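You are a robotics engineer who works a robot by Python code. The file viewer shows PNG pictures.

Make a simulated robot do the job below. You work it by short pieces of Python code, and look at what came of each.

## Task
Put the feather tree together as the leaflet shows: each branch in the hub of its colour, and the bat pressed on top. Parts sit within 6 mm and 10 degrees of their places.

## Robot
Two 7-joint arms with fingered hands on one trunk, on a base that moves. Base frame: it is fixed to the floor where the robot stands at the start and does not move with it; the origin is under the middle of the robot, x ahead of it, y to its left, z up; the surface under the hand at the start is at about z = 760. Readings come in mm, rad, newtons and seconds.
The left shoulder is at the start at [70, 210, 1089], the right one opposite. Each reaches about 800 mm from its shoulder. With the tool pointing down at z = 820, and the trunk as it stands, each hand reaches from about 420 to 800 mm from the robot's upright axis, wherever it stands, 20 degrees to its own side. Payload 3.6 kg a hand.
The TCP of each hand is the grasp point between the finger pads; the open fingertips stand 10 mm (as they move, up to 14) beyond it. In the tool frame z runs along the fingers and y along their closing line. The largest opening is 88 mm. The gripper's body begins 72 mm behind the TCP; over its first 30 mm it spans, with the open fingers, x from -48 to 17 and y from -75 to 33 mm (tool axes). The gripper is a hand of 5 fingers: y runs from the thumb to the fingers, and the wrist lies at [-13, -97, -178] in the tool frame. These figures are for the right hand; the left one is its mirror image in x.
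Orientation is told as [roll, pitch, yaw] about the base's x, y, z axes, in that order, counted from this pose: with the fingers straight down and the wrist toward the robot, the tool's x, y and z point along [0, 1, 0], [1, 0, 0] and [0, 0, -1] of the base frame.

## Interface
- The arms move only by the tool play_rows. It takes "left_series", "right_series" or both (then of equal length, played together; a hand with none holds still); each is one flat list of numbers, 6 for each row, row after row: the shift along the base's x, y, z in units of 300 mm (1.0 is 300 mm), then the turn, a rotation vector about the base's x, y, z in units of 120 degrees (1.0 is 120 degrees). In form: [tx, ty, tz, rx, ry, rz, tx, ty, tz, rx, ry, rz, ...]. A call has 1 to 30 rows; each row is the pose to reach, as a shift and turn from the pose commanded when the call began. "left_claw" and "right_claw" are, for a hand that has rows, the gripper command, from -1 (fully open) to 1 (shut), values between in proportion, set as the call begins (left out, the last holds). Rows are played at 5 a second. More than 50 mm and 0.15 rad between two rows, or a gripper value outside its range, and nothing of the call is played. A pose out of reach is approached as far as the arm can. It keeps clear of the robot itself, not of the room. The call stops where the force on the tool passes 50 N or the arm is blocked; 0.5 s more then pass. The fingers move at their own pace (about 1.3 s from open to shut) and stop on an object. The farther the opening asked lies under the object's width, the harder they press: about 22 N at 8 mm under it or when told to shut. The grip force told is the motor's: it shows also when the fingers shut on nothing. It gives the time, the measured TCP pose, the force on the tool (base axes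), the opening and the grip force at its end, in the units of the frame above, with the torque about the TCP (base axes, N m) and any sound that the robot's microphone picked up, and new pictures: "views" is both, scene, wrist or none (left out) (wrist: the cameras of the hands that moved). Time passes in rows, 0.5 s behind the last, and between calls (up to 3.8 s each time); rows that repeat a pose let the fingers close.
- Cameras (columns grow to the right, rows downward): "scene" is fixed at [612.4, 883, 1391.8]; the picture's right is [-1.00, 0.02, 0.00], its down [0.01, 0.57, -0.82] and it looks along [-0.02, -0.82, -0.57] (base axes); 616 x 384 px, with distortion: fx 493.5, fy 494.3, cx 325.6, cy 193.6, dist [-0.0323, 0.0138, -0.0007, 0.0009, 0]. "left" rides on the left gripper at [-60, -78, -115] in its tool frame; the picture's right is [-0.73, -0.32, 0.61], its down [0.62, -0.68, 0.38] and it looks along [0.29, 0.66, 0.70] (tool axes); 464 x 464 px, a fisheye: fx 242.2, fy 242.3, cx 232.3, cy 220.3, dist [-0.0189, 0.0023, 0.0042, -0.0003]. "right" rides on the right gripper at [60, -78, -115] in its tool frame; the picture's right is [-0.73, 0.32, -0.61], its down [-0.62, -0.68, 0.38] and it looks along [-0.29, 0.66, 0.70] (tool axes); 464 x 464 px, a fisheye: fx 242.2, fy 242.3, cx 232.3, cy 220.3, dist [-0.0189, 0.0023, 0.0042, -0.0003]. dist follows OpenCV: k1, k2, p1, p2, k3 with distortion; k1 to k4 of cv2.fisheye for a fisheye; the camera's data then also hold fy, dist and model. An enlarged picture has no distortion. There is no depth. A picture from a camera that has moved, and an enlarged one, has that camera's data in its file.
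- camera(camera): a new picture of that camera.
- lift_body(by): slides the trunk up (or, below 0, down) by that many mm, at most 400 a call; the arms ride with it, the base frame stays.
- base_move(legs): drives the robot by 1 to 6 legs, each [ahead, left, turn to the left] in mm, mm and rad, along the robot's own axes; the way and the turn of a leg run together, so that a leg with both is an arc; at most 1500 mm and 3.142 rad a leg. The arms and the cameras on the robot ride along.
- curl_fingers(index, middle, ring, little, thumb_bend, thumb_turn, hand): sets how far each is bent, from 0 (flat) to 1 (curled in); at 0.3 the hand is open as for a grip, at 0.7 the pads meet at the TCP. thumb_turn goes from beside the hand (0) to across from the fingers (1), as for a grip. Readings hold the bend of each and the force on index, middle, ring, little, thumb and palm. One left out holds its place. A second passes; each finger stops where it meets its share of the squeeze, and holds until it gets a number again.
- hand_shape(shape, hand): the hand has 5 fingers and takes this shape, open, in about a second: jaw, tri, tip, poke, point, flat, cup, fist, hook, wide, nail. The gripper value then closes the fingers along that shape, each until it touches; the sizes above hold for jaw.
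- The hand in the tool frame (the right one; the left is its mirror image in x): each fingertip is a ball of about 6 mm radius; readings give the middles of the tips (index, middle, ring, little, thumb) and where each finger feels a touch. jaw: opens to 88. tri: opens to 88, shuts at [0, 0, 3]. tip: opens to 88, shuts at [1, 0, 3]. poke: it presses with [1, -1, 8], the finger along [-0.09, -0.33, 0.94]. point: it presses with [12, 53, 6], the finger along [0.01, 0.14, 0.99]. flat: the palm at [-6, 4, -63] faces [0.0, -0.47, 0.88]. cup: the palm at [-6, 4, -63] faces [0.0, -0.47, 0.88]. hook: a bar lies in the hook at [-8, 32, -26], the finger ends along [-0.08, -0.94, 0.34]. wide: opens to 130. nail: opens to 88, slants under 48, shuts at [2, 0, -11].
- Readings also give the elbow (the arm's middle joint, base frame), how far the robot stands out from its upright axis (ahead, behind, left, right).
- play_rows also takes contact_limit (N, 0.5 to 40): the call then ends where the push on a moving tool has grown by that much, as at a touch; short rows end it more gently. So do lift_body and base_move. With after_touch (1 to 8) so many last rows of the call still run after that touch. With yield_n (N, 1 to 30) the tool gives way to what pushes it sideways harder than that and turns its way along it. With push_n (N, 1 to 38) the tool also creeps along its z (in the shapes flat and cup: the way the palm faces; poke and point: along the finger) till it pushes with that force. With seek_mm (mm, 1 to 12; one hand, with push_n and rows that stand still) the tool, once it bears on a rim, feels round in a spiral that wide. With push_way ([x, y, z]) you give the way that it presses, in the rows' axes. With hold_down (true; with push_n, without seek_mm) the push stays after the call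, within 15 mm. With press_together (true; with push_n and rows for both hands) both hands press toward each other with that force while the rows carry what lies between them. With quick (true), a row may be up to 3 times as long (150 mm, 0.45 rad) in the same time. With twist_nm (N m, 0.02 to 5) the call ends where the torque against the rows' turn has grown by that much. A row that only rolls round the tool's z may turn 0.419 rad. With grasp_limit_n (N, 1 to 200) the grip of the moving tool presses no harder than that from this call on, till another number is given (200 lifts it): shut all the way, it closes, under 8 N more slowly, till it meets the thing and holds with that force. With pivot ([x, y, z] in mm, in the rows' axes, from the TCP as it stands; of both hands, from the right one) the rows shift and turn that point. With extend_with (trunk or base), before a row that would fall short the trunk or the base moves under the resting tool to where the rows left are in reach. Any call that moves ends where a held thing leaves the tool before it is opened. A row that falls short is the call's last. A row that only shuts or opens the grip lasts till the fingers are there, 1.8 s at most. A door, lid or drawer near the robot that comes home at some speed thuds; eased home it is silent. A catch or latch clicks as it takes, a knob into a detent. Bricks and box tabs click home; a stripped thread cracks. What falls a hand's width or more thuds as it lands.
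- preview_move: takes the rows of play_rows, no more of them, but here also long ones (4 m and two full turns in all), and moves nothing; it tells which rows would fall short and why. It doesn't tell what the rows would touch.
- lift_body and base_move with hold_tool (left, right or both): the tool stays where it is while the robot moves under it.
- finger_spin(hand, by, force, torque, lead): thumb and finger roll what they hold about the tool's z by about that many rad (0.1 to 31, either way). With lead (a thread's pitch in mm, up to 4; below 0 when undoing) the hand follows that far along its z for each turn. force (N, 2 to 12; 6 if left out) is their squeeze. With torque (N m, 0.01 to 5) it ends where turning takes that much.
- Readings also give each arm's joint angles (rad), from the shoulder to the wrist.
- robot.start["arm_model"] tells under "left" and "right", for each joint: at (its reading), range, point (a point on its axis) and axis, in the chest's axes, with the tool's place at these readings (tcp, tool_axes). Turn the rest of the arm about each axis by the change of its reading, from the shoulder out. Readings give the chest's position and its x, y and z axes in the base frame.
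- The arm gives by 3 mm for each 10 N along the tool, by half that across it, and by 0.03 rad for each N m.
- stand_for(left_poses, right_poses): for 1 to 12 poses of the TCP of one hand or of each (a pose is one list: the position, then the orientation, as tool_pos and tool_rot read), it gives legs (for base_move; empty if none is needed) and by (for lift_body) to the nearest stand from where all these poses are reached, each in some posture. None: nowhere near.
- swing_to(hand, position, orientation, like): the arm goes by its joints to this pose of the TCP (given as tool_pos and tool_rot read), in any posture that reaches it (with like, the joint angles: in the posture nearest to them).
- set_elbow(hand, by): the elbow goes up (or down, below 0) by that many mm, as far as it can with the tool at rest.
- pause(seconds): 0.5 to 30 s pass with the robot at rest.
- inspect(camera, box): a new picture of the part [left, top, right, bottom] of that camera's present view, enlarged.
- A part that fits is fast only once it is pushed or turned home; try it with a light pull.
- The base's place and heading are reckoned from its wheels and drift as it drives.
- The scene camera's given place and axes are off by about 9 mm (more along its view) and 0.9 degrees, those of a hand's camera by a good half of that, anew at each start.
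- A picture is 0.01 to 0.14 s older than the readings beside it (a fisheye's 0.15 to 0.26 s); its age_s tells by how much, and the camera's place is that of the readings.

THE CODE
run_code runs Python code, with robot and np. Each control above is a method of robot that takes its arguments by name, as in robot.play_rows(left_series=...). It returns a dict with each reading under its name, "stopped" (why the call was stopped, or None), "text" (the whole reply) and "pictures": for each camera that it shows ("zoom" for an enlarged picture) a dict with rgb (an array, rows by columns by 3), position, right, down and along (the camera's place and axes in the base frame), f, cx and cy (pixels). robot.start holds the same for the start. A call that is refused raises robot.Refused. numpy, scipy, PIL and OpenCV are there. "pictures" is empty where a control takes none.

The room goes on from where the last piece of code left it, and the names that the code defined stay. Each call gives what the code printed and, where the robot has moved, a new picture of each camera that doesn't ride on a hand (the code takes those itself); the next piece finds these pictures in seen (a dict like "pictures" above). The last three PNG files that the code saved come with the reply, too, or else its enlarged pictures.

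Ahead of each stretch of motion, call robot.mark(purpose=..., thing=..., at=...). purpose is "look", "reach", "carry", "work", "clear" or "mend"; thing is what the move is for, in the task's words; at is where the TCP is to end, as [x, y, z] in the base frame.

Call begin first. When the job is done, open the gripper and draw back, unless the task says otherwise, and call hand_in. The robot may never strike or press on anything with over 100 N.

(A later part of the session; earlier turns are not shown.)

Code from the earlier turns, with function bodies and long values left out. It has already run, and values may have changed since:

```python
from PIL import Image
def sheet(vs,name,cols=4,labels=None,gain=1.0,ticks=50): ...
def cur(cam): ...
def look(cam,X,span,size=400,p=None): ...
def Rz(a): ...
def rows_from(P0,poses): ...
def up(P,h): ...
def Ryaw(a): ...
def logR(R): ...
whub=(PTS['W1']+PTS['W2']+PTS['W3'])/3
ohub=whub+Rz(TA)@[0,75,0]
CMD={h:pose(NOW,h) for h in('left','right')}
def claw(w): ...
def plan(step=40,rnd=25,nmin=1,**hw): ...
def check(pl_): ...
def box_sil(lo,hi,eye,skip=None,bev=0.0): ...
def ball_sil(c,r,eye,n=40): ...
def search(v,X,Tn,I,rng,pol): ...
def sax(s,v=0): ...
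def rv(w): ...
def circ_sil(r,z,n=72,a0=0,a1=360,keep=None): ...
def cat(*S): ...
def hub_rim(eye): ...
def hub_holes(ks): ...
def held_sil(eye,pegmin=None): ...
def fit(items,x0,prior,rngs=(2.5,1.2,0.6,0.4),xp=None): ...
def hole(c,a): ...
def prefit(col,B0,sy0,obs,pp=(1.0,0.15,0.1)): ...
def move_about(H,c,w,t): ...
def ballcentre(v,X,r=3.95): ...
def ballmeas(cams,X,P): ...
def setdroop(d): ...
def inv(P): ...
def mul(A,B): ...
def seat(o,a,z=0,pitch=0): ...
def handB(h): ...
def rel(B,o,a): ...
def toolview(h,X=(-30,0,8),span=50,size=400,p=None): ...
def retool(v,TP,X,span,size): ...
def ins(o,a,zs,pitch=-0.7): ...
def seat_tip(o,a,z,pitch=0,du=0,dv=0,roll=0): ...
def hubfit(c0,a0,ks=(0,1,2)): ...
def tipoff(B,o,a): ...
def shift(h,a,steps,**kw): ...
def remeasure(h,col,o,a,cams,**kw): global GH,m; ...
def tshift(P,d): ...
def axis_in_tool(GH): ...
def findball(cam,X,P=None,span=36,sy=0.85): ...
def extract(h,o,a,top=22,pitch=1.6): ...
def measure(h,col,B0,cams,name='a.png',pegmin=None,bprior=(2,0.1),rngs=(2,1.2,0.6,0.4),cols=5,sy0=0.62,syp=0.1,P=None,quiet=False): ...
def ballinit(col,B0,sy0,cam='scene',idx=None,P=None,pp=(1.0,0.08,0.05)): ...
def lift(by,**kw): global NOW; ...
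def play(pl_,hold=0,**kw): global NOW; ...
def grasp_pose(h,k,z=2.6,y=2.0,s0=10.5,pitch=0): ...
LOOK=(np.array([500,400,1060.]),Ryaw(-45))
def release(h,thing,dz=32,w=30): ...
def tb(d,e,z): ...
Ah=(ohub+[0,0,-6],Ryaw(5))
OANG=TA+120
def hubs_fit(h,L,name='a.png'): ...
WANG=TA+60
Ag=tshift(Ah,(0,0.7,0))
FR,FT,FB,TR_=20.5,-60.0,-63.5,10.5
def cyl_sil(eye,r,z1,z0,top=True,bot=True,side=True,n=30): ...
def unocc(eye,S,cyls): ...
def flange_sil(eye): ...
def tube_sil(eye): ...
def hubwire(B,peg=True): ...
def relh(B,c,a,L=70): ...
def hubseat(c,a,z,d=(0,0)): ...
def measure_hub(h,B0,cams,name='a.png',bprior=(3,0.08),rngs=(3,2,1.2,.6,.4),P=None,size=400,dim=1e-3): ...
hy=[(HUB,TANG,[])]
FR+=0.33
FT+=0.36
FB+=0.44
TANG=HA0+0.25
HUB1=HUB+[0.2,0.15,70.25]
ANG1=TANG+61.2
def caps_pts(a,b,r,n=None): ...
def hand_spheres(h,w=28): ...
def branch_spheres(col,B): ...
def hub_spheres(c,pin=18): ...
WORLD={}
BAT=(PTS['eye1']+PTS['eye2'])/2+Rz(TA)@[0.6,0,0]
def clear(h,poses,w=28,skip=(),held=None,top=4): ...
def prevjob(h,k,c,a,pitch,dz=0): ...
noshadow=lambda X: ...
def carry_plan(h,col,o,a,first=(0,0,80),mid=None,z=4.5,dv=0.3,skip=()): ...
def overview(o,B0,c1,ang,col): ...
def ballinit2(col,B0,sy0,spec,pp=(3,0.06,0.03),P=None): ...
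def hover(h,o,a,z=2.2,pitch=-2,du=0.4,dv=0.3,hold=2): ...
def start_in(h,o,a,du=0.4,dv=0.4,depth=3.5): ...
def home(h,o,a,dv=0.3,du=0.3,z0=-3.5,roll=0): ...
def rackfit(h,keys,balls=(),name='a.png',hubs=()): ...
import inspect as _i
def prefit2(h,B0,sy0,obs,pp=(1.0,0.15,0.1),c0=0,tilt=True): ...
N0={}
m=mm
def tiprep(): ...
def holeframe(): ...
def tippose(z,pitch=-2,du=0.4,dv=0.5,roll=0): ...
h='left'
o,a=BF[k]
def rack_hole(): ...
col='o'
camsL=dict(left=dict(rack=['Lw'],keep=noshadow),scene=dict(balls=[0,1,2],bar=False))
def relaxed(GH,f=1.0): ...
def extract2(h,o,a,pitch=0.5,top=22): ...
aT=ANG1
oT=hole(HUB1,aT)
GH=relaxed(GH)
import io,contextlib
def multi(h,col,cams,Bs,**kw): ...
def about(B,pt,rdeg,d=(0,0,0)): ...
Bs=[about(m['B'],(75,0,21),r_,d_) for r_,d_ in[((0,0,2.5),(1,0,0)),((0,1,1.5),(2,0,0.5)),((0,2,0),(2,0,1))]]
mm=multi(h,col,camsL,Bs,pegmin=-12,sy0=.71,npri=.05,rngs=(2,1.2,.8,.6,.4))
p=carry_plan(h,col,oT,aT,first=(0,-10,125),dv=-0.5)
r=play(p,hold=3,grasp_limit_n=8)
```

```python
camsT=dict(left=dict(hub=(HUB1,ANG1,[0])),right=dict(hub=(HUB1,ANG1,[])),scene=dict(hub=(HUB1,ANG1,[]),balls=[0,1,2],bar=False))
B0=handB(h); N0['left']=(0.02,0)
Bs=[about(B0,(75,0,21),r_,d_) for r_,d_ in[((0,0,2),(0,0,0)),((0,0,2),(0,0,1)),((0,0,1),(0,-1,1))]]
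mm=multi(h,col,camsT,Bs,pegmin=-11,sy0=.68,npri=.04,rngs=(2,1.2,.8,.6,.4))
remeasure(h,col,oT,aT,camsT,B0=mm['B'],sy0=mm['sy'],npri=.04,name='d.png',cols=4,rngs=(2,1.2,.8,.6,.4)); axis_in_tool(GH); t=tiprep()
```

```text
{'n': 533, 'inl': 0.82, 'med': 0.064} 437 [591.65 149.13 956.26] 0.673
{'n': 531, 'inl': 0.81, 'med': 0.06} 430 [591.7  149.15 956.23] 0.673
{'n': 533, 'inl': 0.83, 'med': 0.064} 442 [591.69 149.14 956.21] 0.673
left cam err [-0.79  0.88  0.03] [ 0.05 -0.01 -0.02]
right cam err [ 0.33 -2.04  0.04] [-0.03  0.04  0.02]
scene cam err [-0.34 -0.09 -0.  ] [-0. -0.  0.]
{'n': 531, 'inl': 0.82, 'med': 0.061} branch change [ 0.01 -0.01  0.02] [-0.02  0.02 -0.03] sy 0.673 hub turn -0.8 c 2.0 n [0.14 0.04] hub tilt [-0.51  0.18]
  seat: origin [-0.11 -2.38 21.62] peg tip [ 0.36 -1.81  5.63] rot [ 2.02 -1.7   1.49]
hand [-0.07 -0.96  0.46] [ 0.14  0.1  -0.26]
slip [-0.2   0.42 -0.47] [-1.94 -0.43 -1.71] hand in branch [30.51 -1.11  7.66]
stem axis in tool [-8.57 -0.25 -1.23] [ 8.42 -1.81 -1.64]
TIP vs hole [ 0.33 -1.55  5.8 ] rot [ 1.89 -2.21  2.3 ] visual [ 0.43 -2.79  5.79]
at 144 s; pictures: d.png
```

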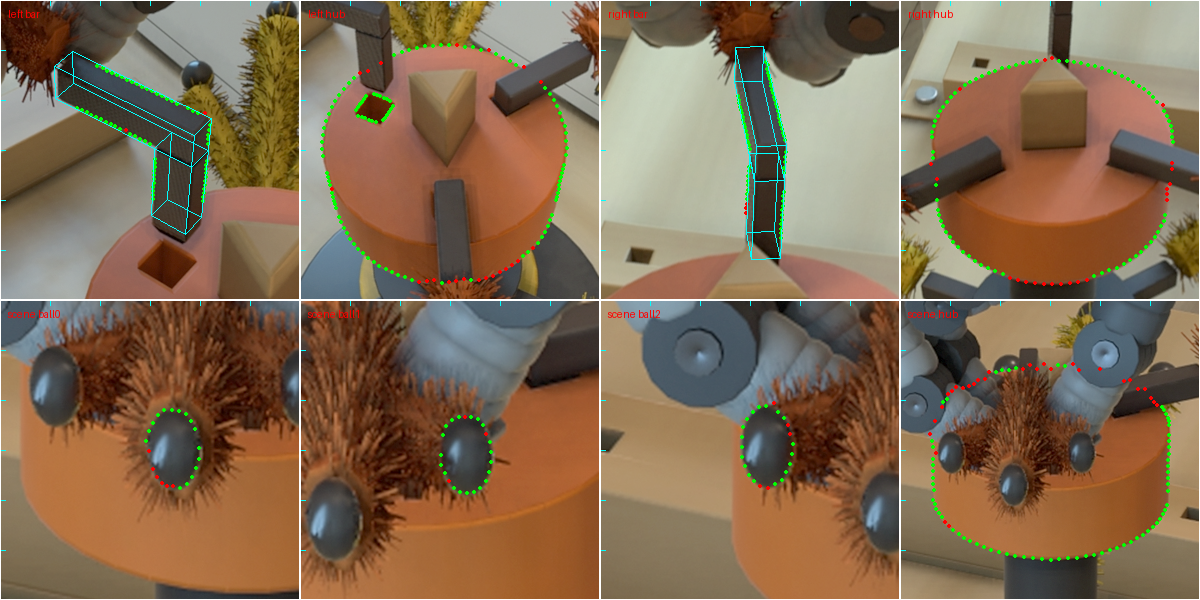

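```python
N0['left']=(0.1,0.03)
Ht=tippose(2.0,-2,0.3,0.2,0.5); H=CMD[h]; print(Rz(-aT)@(Ht[0]-H[0]),np.degrees(logR(Ht[1]@H[1].T)))
r=play(plan(step=4,left=[Ht]),hold=2)
remeasure(h,col,oT,aT,camsT,npri=.03,name='d.png',cols=4,rngs=(2,1.2,.8,.6,.4)); t=tiprep()
```

```text
[ 0.01  1.14 -3.89] [-0.37 -1.34 -2.31]
left err [ 0.39 -0.27  1.61] [-0.13 -0.01  0.62] q [1.885, 0.253, -2.093, 1.831, 1.012, -1.196, 1.508]
t 145.8 stopped None {}
left [594.2, 179.1, 962.5] [0.246, -0.017, -0.193] F [0.1, -0.2, 0.1] M [0.03, 0.0, -0.01] w 10.7 g 7.8 ff [1.9, 2.8, 0.1, 0.0, 4.8, 0.0]
left cam err [-1.65 -1.06 -0.09] [ 0.04  0.02 -0.04]
right cam err [ 0.47 -1.76 -0.1 ] [-0.04 -0.02  0.11]
scene cam err [-0.32 -0.02 -0.  ] [-0.  0. -0.]
{'n': 533, 'inl': 0.81, 'med': 0.065} branch change [1.26 1.06 0.01] [-0.28  0.43 -0.61] sy 0.674 hub turn -0.68 c 2.0 n [0.15 0.05] hub tilt [-0.32  0.11]
  seat: origin [ 1.06 -1.2  17.93] peg tip [ 1.38 -0.92  1.94] rot [ 1.02 -1.16 -1.42]
hand [ 1.24 -1.07  0.04] [-0.08 -0.17  0.39]
slip [0.06 0.3  0.12] [-0.55 -0.25  1.02] hand in branch [30.57 -0.8   7.78]
TIP vs hole [ 1.38 -0.7   2.04] rot [ 0.95 -1.48 -0.74] visual [ 1.47 -2.25  2.06]
at 146 s; pictures: scene, d.png
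```

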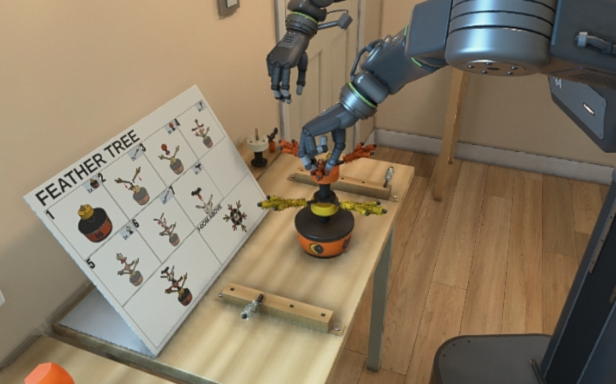

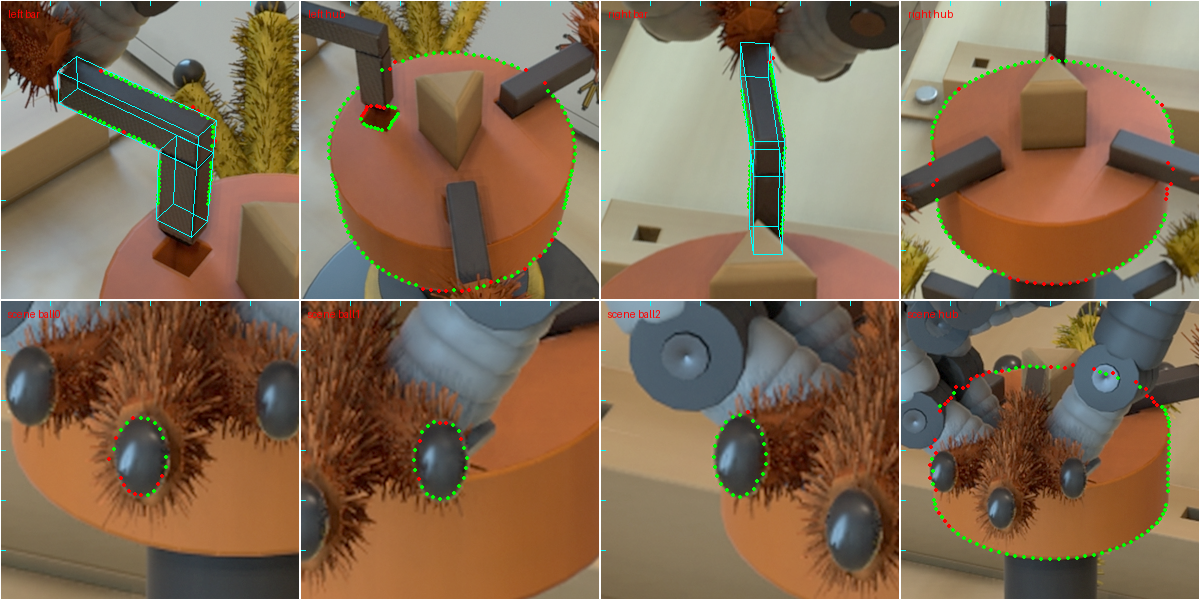

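```python
r=shift(h,aT,[[-1.1,1.4,-0.4]],hold=1)
remeasure(h,col,oT,aT,camsT,npri=.03,name='d.png',cols=4,rngs=(2,1.2,.8,.6,.4)); t=tiprep()
```

```text
left err [-1.69 -0.83  1.47] [-0.05  0.15  0.23] q [1.885, 0.25, -2.091, 1.834, 1.012, -1.201, 1.513]
t 146.5 stopped None {}
left [591.8, 178.7, 962.0] [0.246, -0.017, -0.193] F [-0.6, -0.4, 0.2] M [-0.02, 0.02, 0.01] w 10.6 g 8.4 ff [1.8, 2.8, 0.0, 0.0, 4.7, 0.0]
left cam err [-0.65 -0.39  0.91] [ 0.05  0.01 -0.02]
right cam err [ 0.32 -2.14  0.01] [-0.02  0.01  0.03]
scene cam err [-0.33 -0.03  0.04] [-0. -0. -0.]
{'n': 522, 'inl': 0.81, 'med': 0.05} branch change [-0.82  0.64  0.36] [ 0.3  -0.32 -1.54] sy 0.677 hub turn -0.73 c 2.0 n [0.14 0.03] hub tilt [-0.52  0.23]
  seat: origin [ 0.55  1.45 17.81] peg tip [0.98 1.64 1.81] rot [ 0.72 -1.51 -2.96]
hand [0.1  0.08 0.52] [ 0.05  0.03 -0.  ]
slip [-0.37 -0.43  0.08] [0.35 0.32 1.52] hand in branch [30.2  -1.23  7.86]
TIP vs hole [0.94 1.88 1.98] rot [ 0.56 -2.04 -2.23] visual [1.02 0.1  2.02]
at 147 s; pictures: scene, d.png
```

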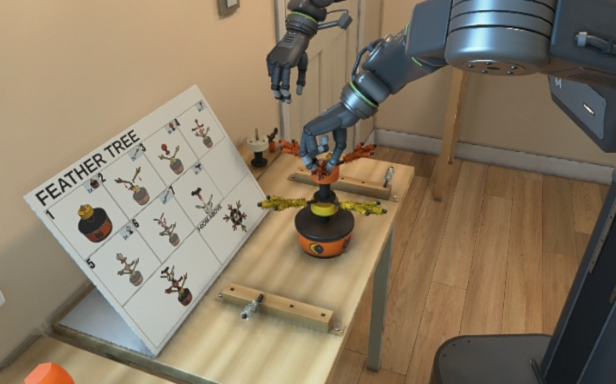

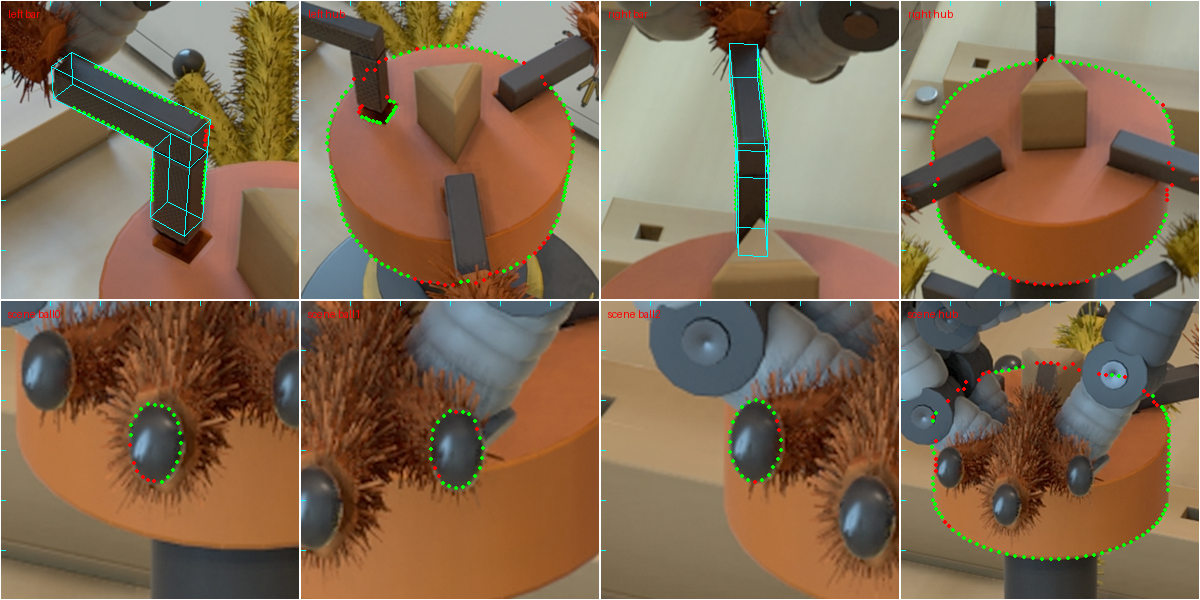

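```python
r=shift(h,aT,[[-0.5,-1.0,-0.5],[-0.5,-1.0,-2.6],[-0.5,-1.0,-5]],contact_limit=2.5)
remeasure(h,col,oT,aT,camsT,npri=.03,name='d.png',cols=4,pegmin=-9,rngs=(2,1.2,.8,.6,.4)); t=tiprep()
```

```text
left err [-0.17 -2.75  2.25] [-0.09  0.12  0.23] q [1.873, 0.244, -2.094, 1.827, 1.002, -1.199, 1.518]
t 147.6 stopped None {}
left [594.2, 176.3, 958.3] [0.246, -0.017, -0.193] F [0.1, 0.1, -0.1] M [0.02, -0.03, -0.03] w 10.6 g 7.9 ff [2.0, 2.7, 0.0, 0.0, 4.7, 0.0]
left cam err [-1.4  -1.91  0.34] [ 0.06  0.03 -0.04]
right cam err [ 0.35 -2.81  0.09] [-0.02 -0.    0.02]
scene cam err [-0.22 -0.43  0.3 ] [-0. -0.  0.]
{'n': 507, 'inl': 0.78, 'med': 0.051} branch change [-0.26 -0.17  1.07] [-0.76  0.05  0.32] sy 0.675 hub turn -0.84 c 2.0 n [0.13 0.02] hub tilt [0.04 0.26]
  seat: origin [-0.19  0.62 14.07] peg tip [ 0.02  0.8  -1.92] rot [ 0.68 -0.74 -2.65]
hand [-0.19  0.09  0.82] [-0.11  0.06  0.  ]
slip [-0.06 -0.25 -0.04] [ 0.1  -0.65 -0.31] hand in branch [30.13 -1.48  7.82]
TIP vs hole [ 0.01  1.04 -1.93] rot [ 0.42 -0.73 -1.81] visual [ 0.08 -0.62 -1.88]
at 148 s; pictures: scene, d.png
```

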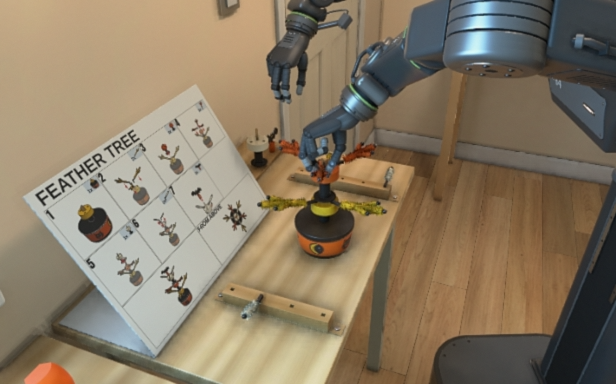

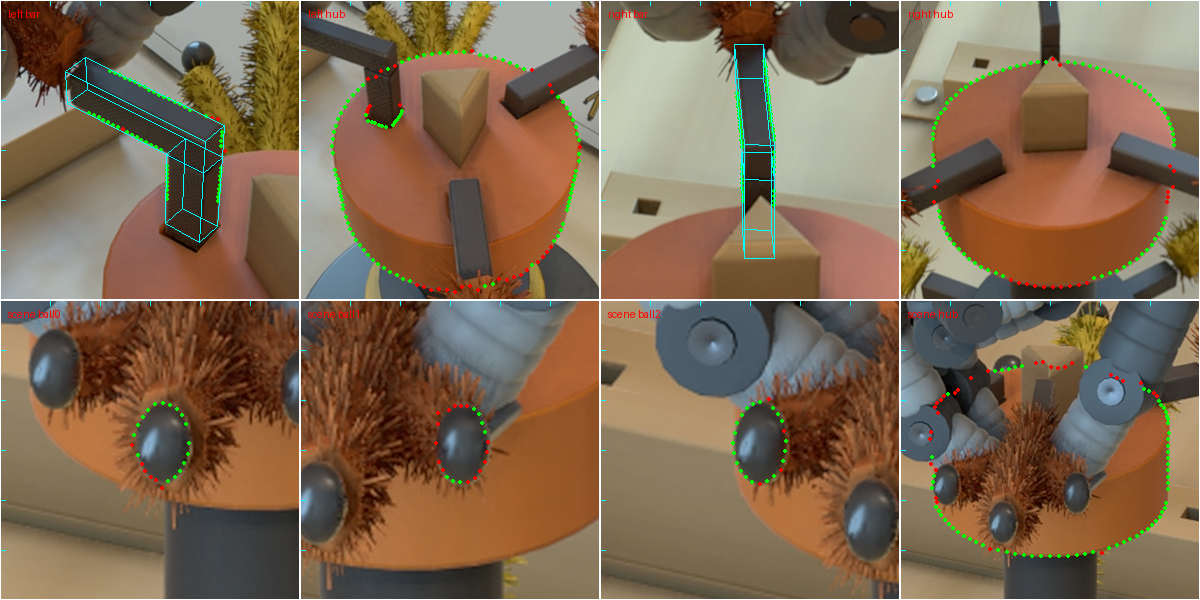

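```python
rows=[tippose(z,pt,0.3,1.0,0.4) for z,pt in[(-4,-1.4),(-7,-1.6),(-10.5,-1.6),(-14,-1.5),(-16.8,-1.5)]]
print([Rz(-aT)@(P_[0]-CMD[h][0]) for P_ in rows[:2]]); check({h:rows}); r=play({h:rows},contact_limit=2.5)
camsS=dict(left=dict(hub=(HUB1,ANG1,[])),right=dict(hub=(HUB1,ANG1,[]),bar=False),scene=dict(hub=(HUB1,ANG1,[]),balls=[0,1,2],bar=False))
remeasure(h,col,oT,aT,camsS,npri=.03,name='d.png',cols=4,pegmin=0); t=tiprep()
```

```text
[array([ 0.09,  0.92, -1.71]), array([ 0.  ,  0.93, -4.61])]
{'left': 5} ['every row is in reach']
left err [-0.7  -2.2   0.99] [ 0.16 -0.16 -0.07] q [1.859, 0.209, -2.126, 1.81, 0.99, -1.211, 1.566]
t 149.0 stopped None {}
left [592.6, 176.8, 943.4] [0.263, -0.02, -0.167] F [-0.7, 1.0, 0.8] M [-0.01, 0.01, 0.03] w 9.7 g 8.1 ff [2.2, 2.9, 0.0, 0.1, 4.9, 0.1]
left cam err [-0.43  0.6  -0.1 ] [ 0.05 -0.   -0.04]
right cam err [ 0.22 -2.18 -0.19] [-0.05 -0.02  0.01]
scene cam err [-0.27 -0.33  0.15] [-0.  0.  0.]
{'n': 405, 'inl': 0.73, 'med': 0.078} branch change [0.87 0.33 0.45] [-0.45 -2.33  1.02] sy 0.675 hub turn -0.01 c 2.0 n [0.11 0.03] hub tilt [0.25 0.  ]
  seat: origin [ 0.28 -0.6  -0.29] peg tip [  0.64  -1.07 -16.28] rot [-1.7  -1.29  0.21]
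hand [0.11 0.17 1.33] [ 0.22 -0.2  -0.14]
slip [-0.32  0.5   0.9 ] [ 2.15 -0.45 -1.22] hand in branch [29.81 -0.98  8.72]
TIP vs hole [  0.57  -1.07 -16.35] rot [-1.73 -1.04  0.22] visual [  0.6   -1.96 -16.33]
at 149 s; pictures: scene, d.png
```

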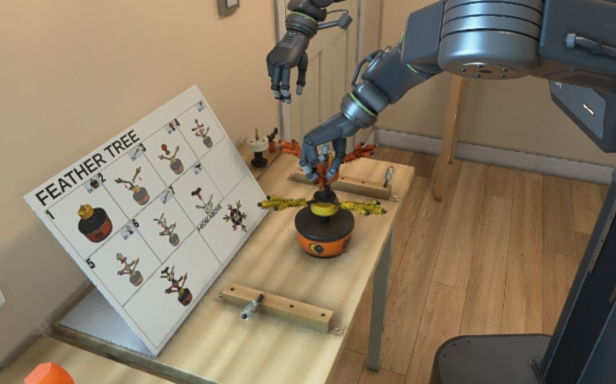

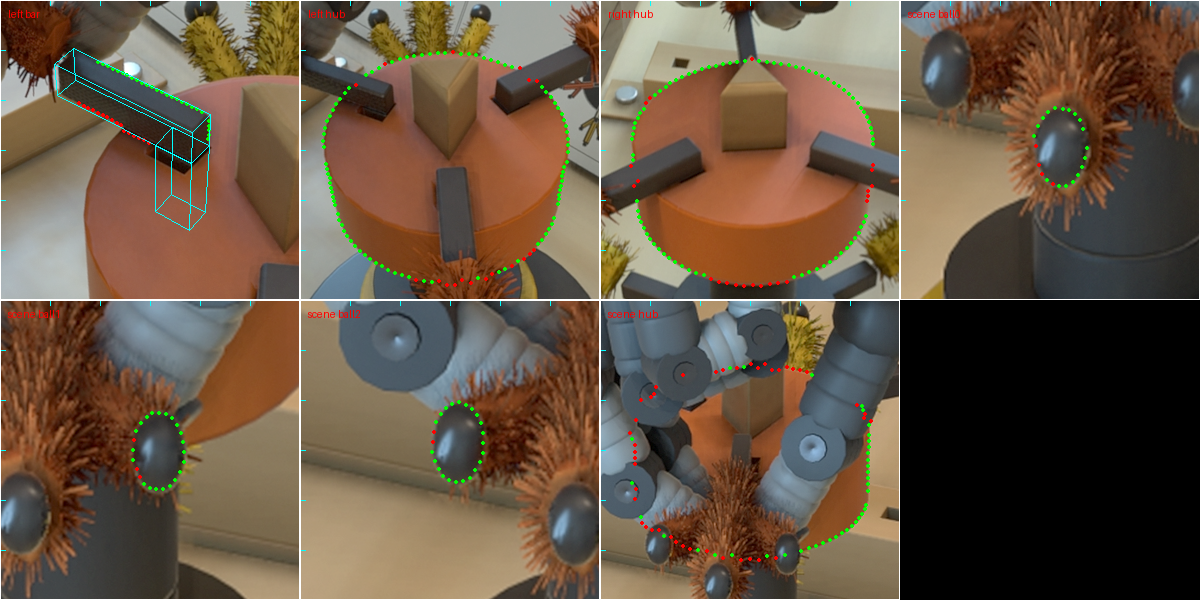

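```python
r=release('left','orange branch',dz=34)
WORLD['O0']=branch_spheres('o',(oT,Rz(aT)))
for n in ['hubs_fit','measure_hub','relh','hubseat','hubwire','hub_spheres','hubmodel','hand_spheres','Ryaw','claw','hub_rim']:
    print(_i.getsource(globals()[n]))
print(whub,WANG,ANG1,TANG,HUB1,BAT,LOOK)
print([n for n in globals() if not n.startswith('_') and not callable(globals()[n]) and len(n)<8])
```

```text
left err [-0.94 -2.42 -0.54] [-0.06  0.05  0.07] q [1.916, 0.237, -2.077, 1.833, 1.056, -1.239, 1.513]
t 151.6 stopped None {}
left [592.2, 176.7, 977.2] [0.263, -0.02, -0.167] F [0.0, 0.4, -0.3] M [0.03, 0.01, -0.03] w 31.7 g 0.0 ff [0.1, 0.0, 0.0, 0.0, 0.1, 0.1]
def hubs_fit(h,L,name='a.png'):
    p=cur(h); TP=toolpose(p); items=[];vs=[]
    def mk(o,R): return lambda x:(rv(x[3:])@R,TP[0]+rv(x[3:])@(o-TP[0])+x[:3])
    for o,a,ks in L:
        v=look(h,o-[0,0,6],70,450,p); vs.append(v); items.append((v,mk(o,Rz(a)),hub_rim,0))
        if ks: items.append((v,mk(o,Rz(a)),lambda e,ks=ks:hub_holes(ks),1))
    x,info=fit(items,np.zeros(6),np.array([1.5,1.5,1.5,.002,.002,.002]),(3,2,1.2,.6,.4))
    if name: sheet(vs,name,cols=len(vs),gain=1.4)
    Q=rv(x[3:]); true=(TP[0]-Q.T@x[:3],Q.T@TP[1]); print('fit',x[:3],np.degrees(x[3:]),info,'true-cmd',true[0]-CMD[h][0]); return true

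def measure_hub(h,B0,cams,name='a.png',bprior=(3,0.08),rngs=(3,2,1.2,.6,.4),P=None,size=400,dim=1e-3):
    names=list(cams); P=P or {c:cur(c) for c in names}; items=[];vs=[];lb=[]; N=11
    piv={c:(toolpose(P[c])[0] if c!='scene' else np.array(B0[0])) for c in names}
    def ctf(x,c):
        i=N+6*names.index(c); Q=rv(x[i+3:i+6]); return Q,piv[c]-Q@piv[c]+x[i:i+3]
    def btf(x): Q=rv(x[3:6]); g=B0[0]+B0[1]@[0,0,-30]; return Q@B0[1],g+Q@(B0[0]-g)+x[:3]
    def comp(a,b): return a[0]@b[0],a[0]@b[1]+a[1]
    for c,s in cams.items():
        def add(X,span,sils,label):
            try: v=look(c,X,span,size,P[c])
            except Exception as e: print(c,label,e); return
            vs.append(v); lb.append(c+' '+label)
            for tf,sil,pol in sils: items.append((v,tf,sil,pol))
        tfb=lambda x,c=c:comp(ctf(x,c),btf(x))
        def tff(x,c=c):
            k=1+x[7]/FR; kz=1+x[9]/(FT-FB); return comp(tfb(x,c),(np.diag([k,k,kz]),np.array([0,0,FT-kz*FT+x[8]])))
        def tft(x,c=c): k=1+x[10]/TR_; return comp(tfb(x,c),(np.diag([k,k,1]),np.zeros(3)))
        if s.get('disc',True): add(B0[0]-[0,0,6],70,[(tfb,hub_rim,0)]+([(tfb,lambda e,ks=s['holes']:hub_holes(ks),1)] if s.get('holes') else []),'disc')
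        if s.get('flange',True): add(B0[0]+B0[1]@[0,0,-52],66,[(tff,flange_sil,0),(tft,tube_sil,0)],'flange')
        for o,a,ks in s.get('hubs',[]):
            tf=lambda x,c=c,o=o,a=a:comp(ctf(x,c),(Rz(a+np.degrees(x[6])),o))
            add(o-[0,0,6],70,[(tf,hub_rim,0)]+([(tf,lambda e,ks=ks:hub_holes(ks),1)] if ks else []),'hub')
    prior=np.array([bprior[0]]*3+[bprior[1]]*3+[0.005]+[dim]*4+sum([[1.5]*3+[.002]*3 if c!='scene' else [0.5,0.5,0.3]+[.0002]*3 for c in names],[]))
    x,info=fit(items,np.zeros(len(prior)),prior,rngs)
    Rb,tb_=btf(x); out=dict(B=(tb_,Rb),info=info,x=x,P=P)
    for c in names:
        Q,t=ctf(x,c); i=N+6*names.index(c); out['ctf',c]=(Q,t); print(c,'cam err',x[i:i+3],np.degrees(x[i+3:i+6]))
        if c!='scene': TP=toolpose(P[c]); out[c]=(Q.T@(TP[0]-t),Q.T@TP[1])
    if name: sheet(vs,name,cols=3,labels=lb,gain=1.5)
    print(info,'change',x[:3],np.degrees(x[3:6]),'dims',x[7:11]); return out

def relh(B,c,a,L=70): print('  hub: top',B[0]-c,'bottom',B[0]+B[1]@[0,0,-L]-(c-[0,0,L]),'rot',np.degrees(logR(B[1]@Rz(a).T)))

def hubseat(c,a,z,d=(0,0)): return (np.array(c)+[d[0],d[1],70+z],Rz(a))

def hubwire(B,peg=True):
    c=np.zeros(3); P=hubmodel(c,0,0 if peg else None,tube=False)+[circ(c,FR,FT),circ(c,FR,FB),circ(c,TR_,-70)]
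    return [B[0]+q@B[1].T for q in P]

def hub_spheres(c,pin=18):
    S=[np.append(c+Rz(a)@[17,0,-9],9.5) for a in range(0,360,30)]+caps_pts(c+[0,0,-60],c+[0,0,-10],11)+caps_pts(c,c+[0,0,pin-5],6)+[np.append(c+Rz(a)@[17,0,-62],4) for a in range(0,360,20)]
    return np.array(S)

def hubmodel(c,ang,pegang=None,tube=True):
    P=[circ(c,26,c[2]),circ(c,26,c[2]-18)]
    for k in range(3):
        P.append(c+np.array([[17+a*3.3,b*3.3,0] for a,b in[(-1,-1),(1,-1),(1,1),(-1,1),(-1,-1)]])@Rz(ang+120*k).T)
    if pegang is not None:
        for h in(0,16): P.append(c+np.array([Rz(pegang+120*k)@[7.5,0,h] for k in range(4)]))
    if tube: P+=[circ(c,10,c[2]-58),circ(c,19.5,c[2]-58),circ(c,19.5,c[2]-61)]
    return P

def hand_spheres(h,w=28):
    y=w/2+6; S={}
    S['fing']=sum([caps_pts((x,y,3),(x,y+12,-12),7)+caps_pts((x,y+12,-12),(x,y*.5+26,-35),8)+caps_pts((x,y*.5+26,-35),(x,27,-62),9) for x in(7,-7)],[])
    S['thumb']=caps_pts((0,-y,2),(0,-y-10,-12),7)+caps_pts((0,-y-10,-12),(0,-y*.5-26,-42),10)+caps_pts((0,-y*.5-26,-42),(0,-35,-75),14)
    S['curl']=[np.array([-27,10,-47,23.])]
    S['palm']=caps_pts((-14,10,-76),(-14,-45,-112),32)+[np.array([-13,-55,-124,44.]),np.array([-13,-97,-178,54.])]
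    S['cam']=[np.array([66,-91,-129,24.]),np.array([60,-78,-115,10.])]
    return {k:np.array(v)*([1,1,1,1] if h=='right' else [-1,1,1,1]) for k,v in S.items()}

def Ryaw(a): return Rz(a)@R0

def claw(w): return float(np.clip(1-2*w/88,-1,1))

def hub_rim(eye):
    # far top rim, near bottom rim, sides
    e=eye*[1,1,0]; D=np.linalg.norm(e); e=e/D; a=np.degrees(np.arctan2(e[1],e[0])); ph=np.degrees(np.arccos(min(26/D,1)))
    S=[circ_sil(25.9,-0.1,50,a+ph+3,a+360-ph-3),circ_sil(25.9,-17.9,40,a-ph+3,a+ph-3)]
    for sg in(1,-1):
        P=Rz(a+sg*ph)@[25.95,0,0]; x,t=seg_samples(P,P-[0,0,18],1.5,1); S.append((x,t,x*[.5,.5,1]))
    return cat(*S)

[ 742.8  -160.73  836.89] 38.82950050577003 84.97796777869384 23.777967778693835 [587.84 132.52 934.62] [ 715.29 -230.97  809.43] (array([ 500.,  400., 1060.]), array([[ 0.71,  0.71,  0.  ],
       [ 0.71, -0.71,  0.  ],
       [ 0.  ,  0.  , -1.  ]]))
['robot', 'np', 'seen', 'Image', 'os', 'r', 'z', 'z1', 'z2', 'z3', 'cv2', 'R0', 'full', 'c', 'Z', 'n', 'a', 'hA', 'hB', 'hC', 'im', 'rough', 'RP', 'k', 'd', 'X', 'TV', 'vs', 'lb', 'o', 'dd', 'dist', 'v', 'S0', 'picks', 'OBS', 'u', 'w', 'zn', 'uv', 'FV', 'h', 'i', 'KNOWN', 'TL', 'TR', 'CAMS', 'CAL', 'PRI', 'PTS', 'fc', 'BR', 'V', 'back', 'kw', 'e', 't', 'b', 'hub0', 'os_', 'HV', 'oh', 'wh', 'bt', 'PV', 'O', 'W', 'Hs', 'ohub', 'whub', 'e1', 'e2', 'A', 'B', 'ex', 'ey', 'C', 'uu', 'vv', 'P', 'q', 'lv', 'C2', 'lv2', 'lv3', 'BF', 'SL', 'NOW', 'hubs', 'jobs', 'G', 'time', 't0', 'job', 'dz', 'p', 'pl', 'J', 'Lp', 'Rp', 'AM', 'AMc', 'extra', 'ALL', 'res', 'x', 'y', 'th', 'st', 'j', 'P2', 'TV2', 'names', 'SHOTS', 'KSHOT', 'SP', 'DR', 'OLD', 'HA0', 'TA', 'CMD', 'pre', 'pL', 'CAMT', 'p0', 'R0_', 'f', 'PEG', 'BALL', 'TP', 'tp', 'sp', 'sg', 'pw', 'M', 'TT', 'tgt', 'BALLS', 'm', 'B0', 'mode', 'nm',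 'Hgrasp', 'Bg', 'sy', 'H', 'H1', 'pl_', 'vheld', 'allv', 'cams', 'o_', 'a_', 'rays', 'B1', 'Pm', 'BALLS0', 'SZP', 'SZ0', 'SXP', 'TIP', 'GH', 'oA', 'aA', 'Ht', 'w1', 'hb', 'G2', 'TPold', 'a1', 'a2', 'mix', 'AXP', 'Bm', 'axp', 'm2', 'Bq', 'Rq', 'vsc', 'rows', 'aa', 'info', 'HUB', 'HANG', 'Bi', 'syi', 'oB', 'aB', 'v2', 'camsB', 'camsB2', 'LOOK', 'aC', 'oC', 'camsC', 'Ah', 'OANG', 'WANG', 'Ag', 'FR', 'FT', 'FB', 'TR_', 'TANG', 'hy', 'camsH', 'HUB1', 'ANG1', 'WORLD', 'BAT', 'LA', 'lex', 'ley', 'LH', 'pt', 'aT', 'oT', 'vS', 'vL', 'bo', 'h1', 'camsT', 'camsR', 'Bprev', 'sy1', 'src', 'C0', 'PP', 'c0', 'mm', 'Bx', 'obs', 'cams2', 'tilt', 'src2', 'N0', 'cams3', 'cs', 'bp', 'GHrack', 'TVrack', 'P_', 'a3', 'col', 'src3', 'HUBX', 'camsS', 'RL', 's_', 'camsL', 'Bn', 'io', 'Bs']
at 152 s; pictures: scene
```

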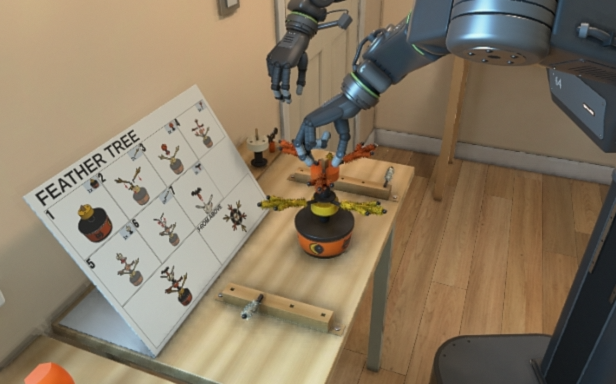

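```python
print(Ag,Ah,hy,OANG,ohub,FR,FT,FB,TR_)
vs=[look('scene',HUB1,230,600),look('right',HUB1,230,600),look('scene',whub-[0,0,20],130,600)]; sheet(vs,'a.png',cols=3,gain=1.3)
h='right'
def hubgrasp(yaw,c=whub,y=3.5,pitch=0): 
    R=Ryaw(yaw)@rv(np.radians([pitch,0,0])); return (c+[0,0,-6]+R[:,1]*y,R)
HUB2=HUB1+[0,0,70.25]
for yaw in(-20,0,15,30,45):
    A=hubgrasp(yaw); Bp=hubgrasp(yaw-14.5,HUB2)
    r=robot.preview_move(right_series=rows_from(CMD['right'],[up(A,60),A,up(A,40),up(A,150),up(Bp,60),up(Bp,25),up(Bp,-3)]))
    print(yaw,r['text'].split('\n')[0][:230]); print('   ',clear('right',[up(A,30),A],w=72,skip=('whub',),top=3),clear('right',[Bp],w=72,top=2))
```

```text
(array([770.58, -90.73, 830.89]), array([[-0.09,  1.  ,  0.  ],
       [ 1.  ,  0.09,  0.  ],
       [ 0.  ,  0.  , -1.  ]])) (array([769.88, -90.79, 830.89]), array([[-0.09,  1.  ,  0.  ],
       [ 1.  ,  0.09,  0.  ],
       [ 0.  ,  0.  , -1.  ]])) [(array([587.64, 132.37, 864.37]), np.float64(24.127967778693836), [])] 98.82950050577003 [769.88 -90.79 836.89] 20.83 -59.64 -63.06 10.5
-20 right hand would fall short: row 5, 6, 7 (row 5: the arm would meet the other arm; short by 27.0 mm and 0.017 rad; the last pose is in reach with the trunk moved by -100.0 mm; with extend_with the robot looks for a place from whic
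    [(('curl', 'bat'), 34, 1), (('thumb', 'bat'), 43, 1), (('fing', 'bat'), 45, 1)] [(('fing', 'O2'), 38, 0), (('thumb', 'hub1'), 50, 0)]
0 right hand would fall short: row 5, 6, 7 (row 5: the arm would meet the other arm; short by 30.0 mm and 0.017 rad; the last pose is in reach with the trunk moved by -100.0 mm; with extend_with the robot looks for a place from whic
    [(('thumb', 'bat'), 32, 1), (('curl', 'bat'), 38, 1), (('fing', 'bat'), 56, 1)] [(('fing', 'O2'), 38, 0), (('thumb', 'O1'), 47, 0)]
15 right hand would fall short: row 5, 6, 7 (row 5: the arm would meet the other arm; short by 59.0 mm and 0.035 rad; the last pose is in reach with the trunk moved by -100.0 mm; with extend_with the robot looks for a place from whic
    [(('thumb', 'bat'), 24, 1), (('curl', 'bat'), 42, 1), (('palm', 'bat'), 61, 1)] [(('fing', 'O2'), 42, 0), (('thumb', 'O1'), 43, 0)]
30 right hand would fall short: row 5, 6, 7 (row 5: the arm would meet the other arm; short by 47.0 mm and 0.035 rad; the last pose is in reach with the trunk moved by -100.0 mm; with extend_with the robot looks for a place from whic
    [(('thumb', 'bat'), 14, 1), (('curl', 'bat'), 46, 1), (('palm', 'bat'), 63, 1)] [(('thumb', 'O1'), 41, 0), (('fing', 'O2'), 48, 0)]
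45 right hand would fall short: row 2, 5, 6, 7 (row 2: the arm is stretched; short by 26.0 mm and 0.0 rad; the last pose is in reach with the trunk moved by -100.0 mm; with extend_with the robot looks for a place from which the rows 
    [(('thumb', 'bat'), 6, 1), (('curl', 'bat'), 51, 1), (('palm', 'bat'), 65, 1)] [(('thumb', 'O1'), 40, 0), (('thumb', 'hub1'), 50, 0)]
at 152 s; pictures: scene, a.png
```

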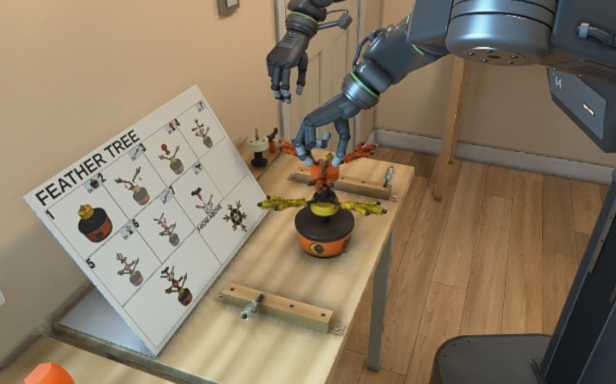

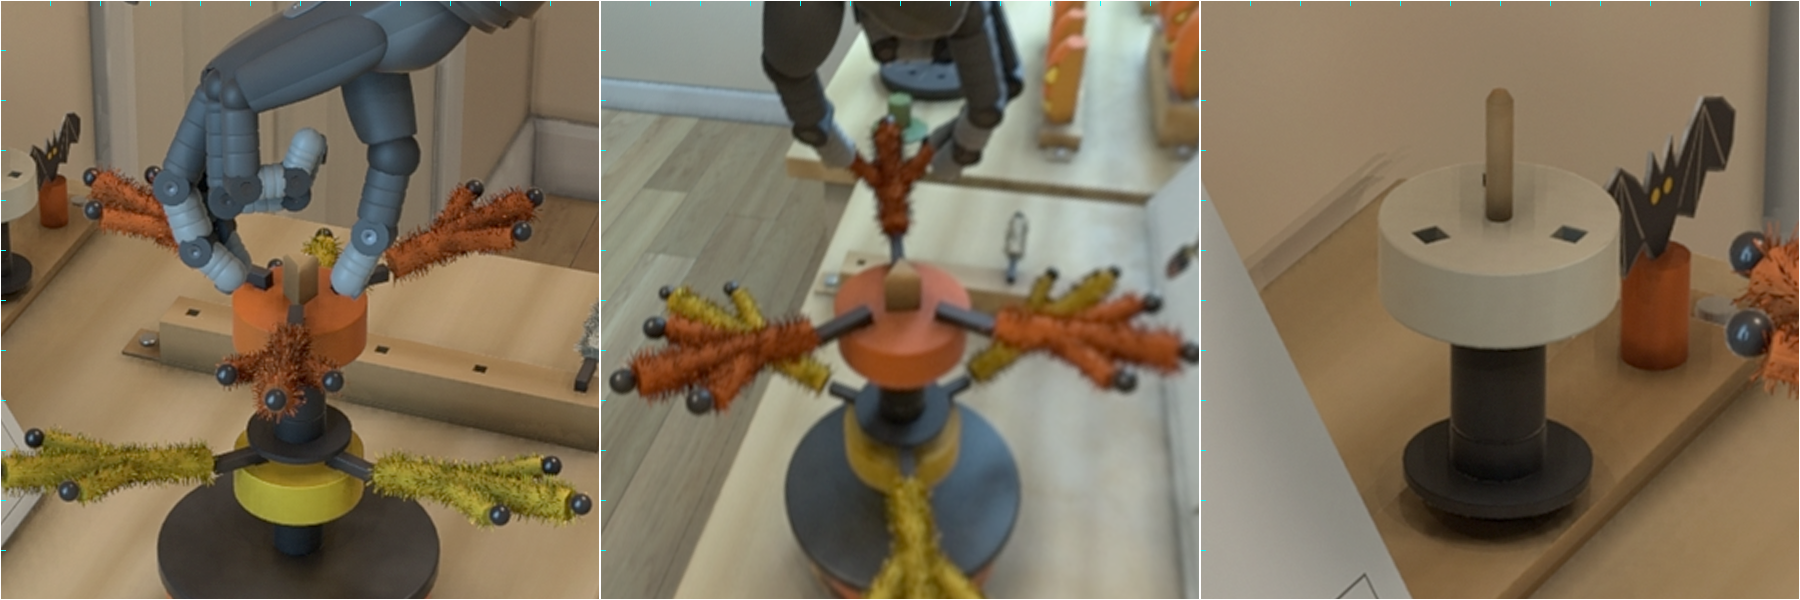

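```python
A=hubgrasp(5); LOOK2=(np.array([500.,400,1100]),Ryaw(-45)); HL=CMD['left']
p=plan(left=[(HL[0]+[-8,25,30],HL[1]),LOOK2],right=[(A[0]+[-15,20,110],A[1]),up(A,34)]); check(p)
print(clear('left',p['left'],w=30),clear('right',p['right'],w=72))
```

```text
{'left': 12, 'right': 12} ['every row is in reach']
[(('fing', 'O0'), 26, 0), (('thumb', 'O0'), 27, 0), (('fing', 'hub1'), 48, 0), (('thumb', 'hub1'), 57, 0)] [(('thumb', 'whub'), 25, 11), (('fing', 'whub'), 28, 11), (('curl', 'whub'), 29, 11), (('palm', 'whub'), 43, 11)]
at 152 s; pictures: scene
```

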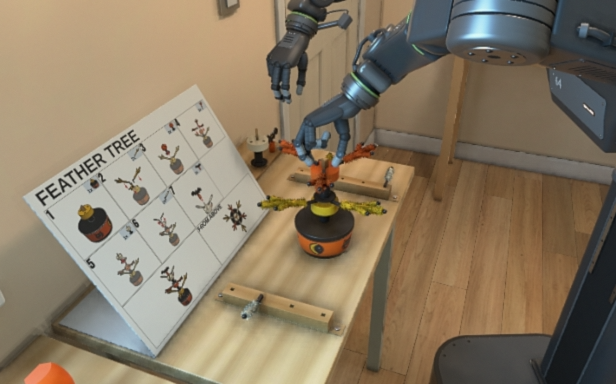

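```python
p=plan(left=[(HL[0]+[-8,25,30],HL[1]),LOOK2],right=[(A[0]+[-10,12,110],A[1]),up(A,22)])
robot.mark(purpose='reach',thing='white hub',at=[float(x) for x in A[0]])
r=play(p,hold=2,right_claw=claw(70))
TT=hubs_fit('right',[(whub,WANG,[0,1,2])],'a.png'); print(A[1].T@(TT[0]-up(A,22)[0]))
Image.fromarray(cur('right')['rgb']).resize((800,800)).save('b.png')
```

```text
left err [-0.9  0.  -3.6] [0.04 0.2  0.25] q [2.272, 1.34, -2.049, 2.169, 1.796, -1.012, 0.026]
right err [-1.98 -0.38  1.51] [0.39 0.09 0.16] q [1.407, 0.705, -1.862, 0.979, 1.497, -0.541, 0.311]
t 155.1 stopped None {}
left [499.1, 400.0, 1096.4] [-0.002, 0.003, -0.781] F [-0.2, -0.4, -0.4] M [0.04, 0.0, 0.0] w 31.7 g 0.2 ff [0.0, 0.0, 0.0, 0.1, 0.0, 0.0]
right [744.3, -160.8, 854.4] [0.007, 0.001, 0.09] F [0.5, 0.1, 0.3] M [-0.04, 0.0, -0.02] w 68.7 g 0.0 ff [0.0, 0.1, 0.1, 0.0, 0.0, 0.1]
fit [-2.57  0.58  2.8 ] [ 0.01 -0.04 -0.01] {'n': 159, 'inl': 0.79, 'med': 0.073} true-cmd [-0.36  0.36 -2.42]
[ 0.39 -0.33  2.42]
at 155 s; pictures: scene, a.png, b.png
```

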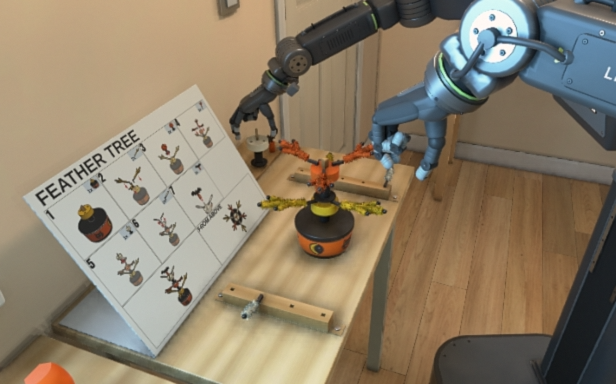

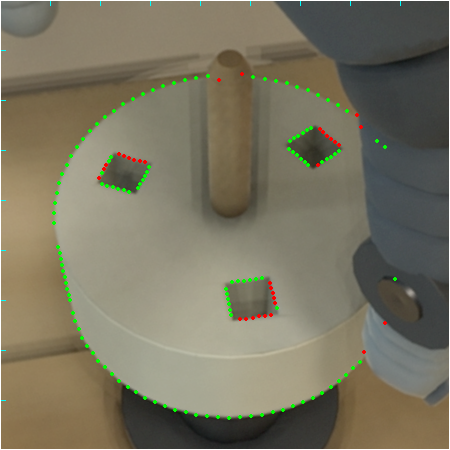

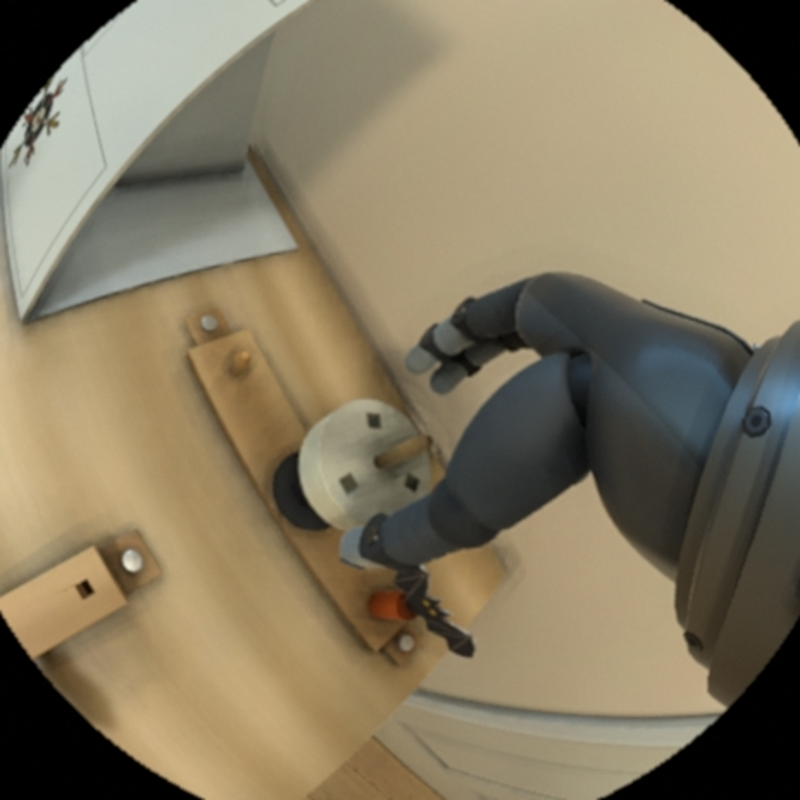

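```python
mh=measure_hub('right',(whub,Rz(WANG)),dict(right=dict(holes=[0,1,2],flange=False),scene=dict(holes=[0,1],flange=True)),name='a.png',bprior=(2,.03))
relh(mh['B'],whub,WANG); print('hand',mh['right'][0]-CMD['right'][0]); print('hand rel hub', A[1].T@(mh['right'][0]-mh['B'][0]))
```

```text
right cam err [-2.1  -1.9   1.11] [-0.   -0.03  0.  ]
scene cam err [ 0.2   0.37 -0.01] [ 0.  0. -0.]
{'n': 428, 'inl': 0.83, 'med': 0.089} change [-0.53  2.51  1.73] [ 0.03  0.14 -0.04] dims [ 0. -0.  0. -0.]
  hub: top [-0.46  2.49  1.73] bottom [-0.63  2.53  1.73] rot [ 0.03  0.14 -0.04]
hand [-0.83  2.84 -0.74]
hand rel hub [  0.38   3.16 -13.54]
at 155 s; pictures: a.png
```

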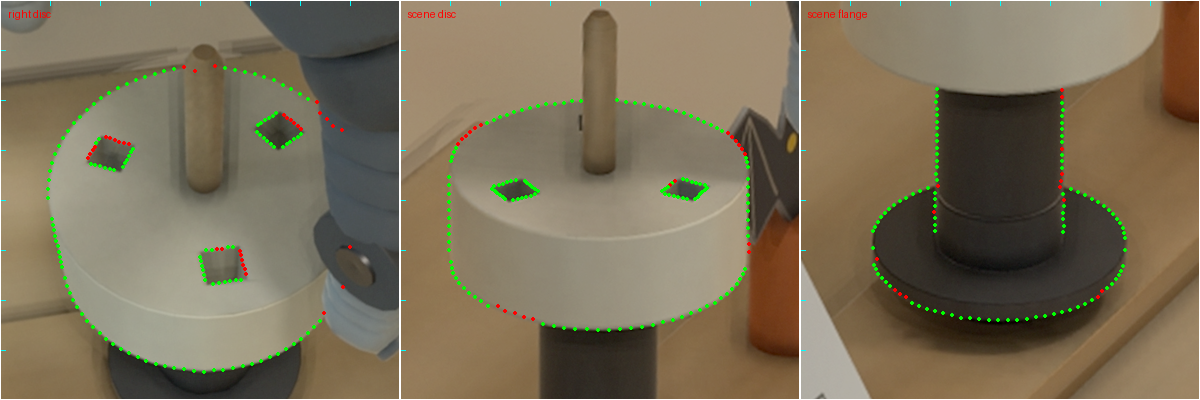

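```python
CMD['right']=TT; A2=up(A,-1.0)
r=play(plan(step=9,right=[A2]),hold=1)
TT=hubs_fit('right',[(whub,WANG,[0,1,2])],'a.png'); print('hand rel hub',A[1].T@(TT[0]-whub)); print(r['right_fingertips'])
```

```text
right err [-0.68 -0.18  3.71] [-0.08  0.22 -0.3 ] q [1.361, 0.672, -1.854, 0.92, 1.497, -0.513, 0.298]
t 156.3 stopped None {}
right [745.6, -160.6, 833.6] [-0.001, 0.004, 0.082] F [0.2, -0.2, 0.7] M [0.02, 0.0, -0.01] w 68.7 g 0.1 ff [0.0, 0.0, 0.0, 0.0, 0.0, 0.1]
fit [-0.05 -1.   -0.01] [ 0.02  0.02 -0.01] {'n': 141, 'inl': 0.8, 'med': 0.081} true-cmd [ 0.1  -0.85  1.72]
hand rel hub [-0.86  3.53  5.28]
[[7.1, 39.8, 2.8], [-6.5, 40.0, 2.7], [-20.9, -6.1, -46.8], [-31.5, -6.7, -52.3], [-0.2, -43.3, 2.2]]
at 156 s; pictures: scene, a.png
```

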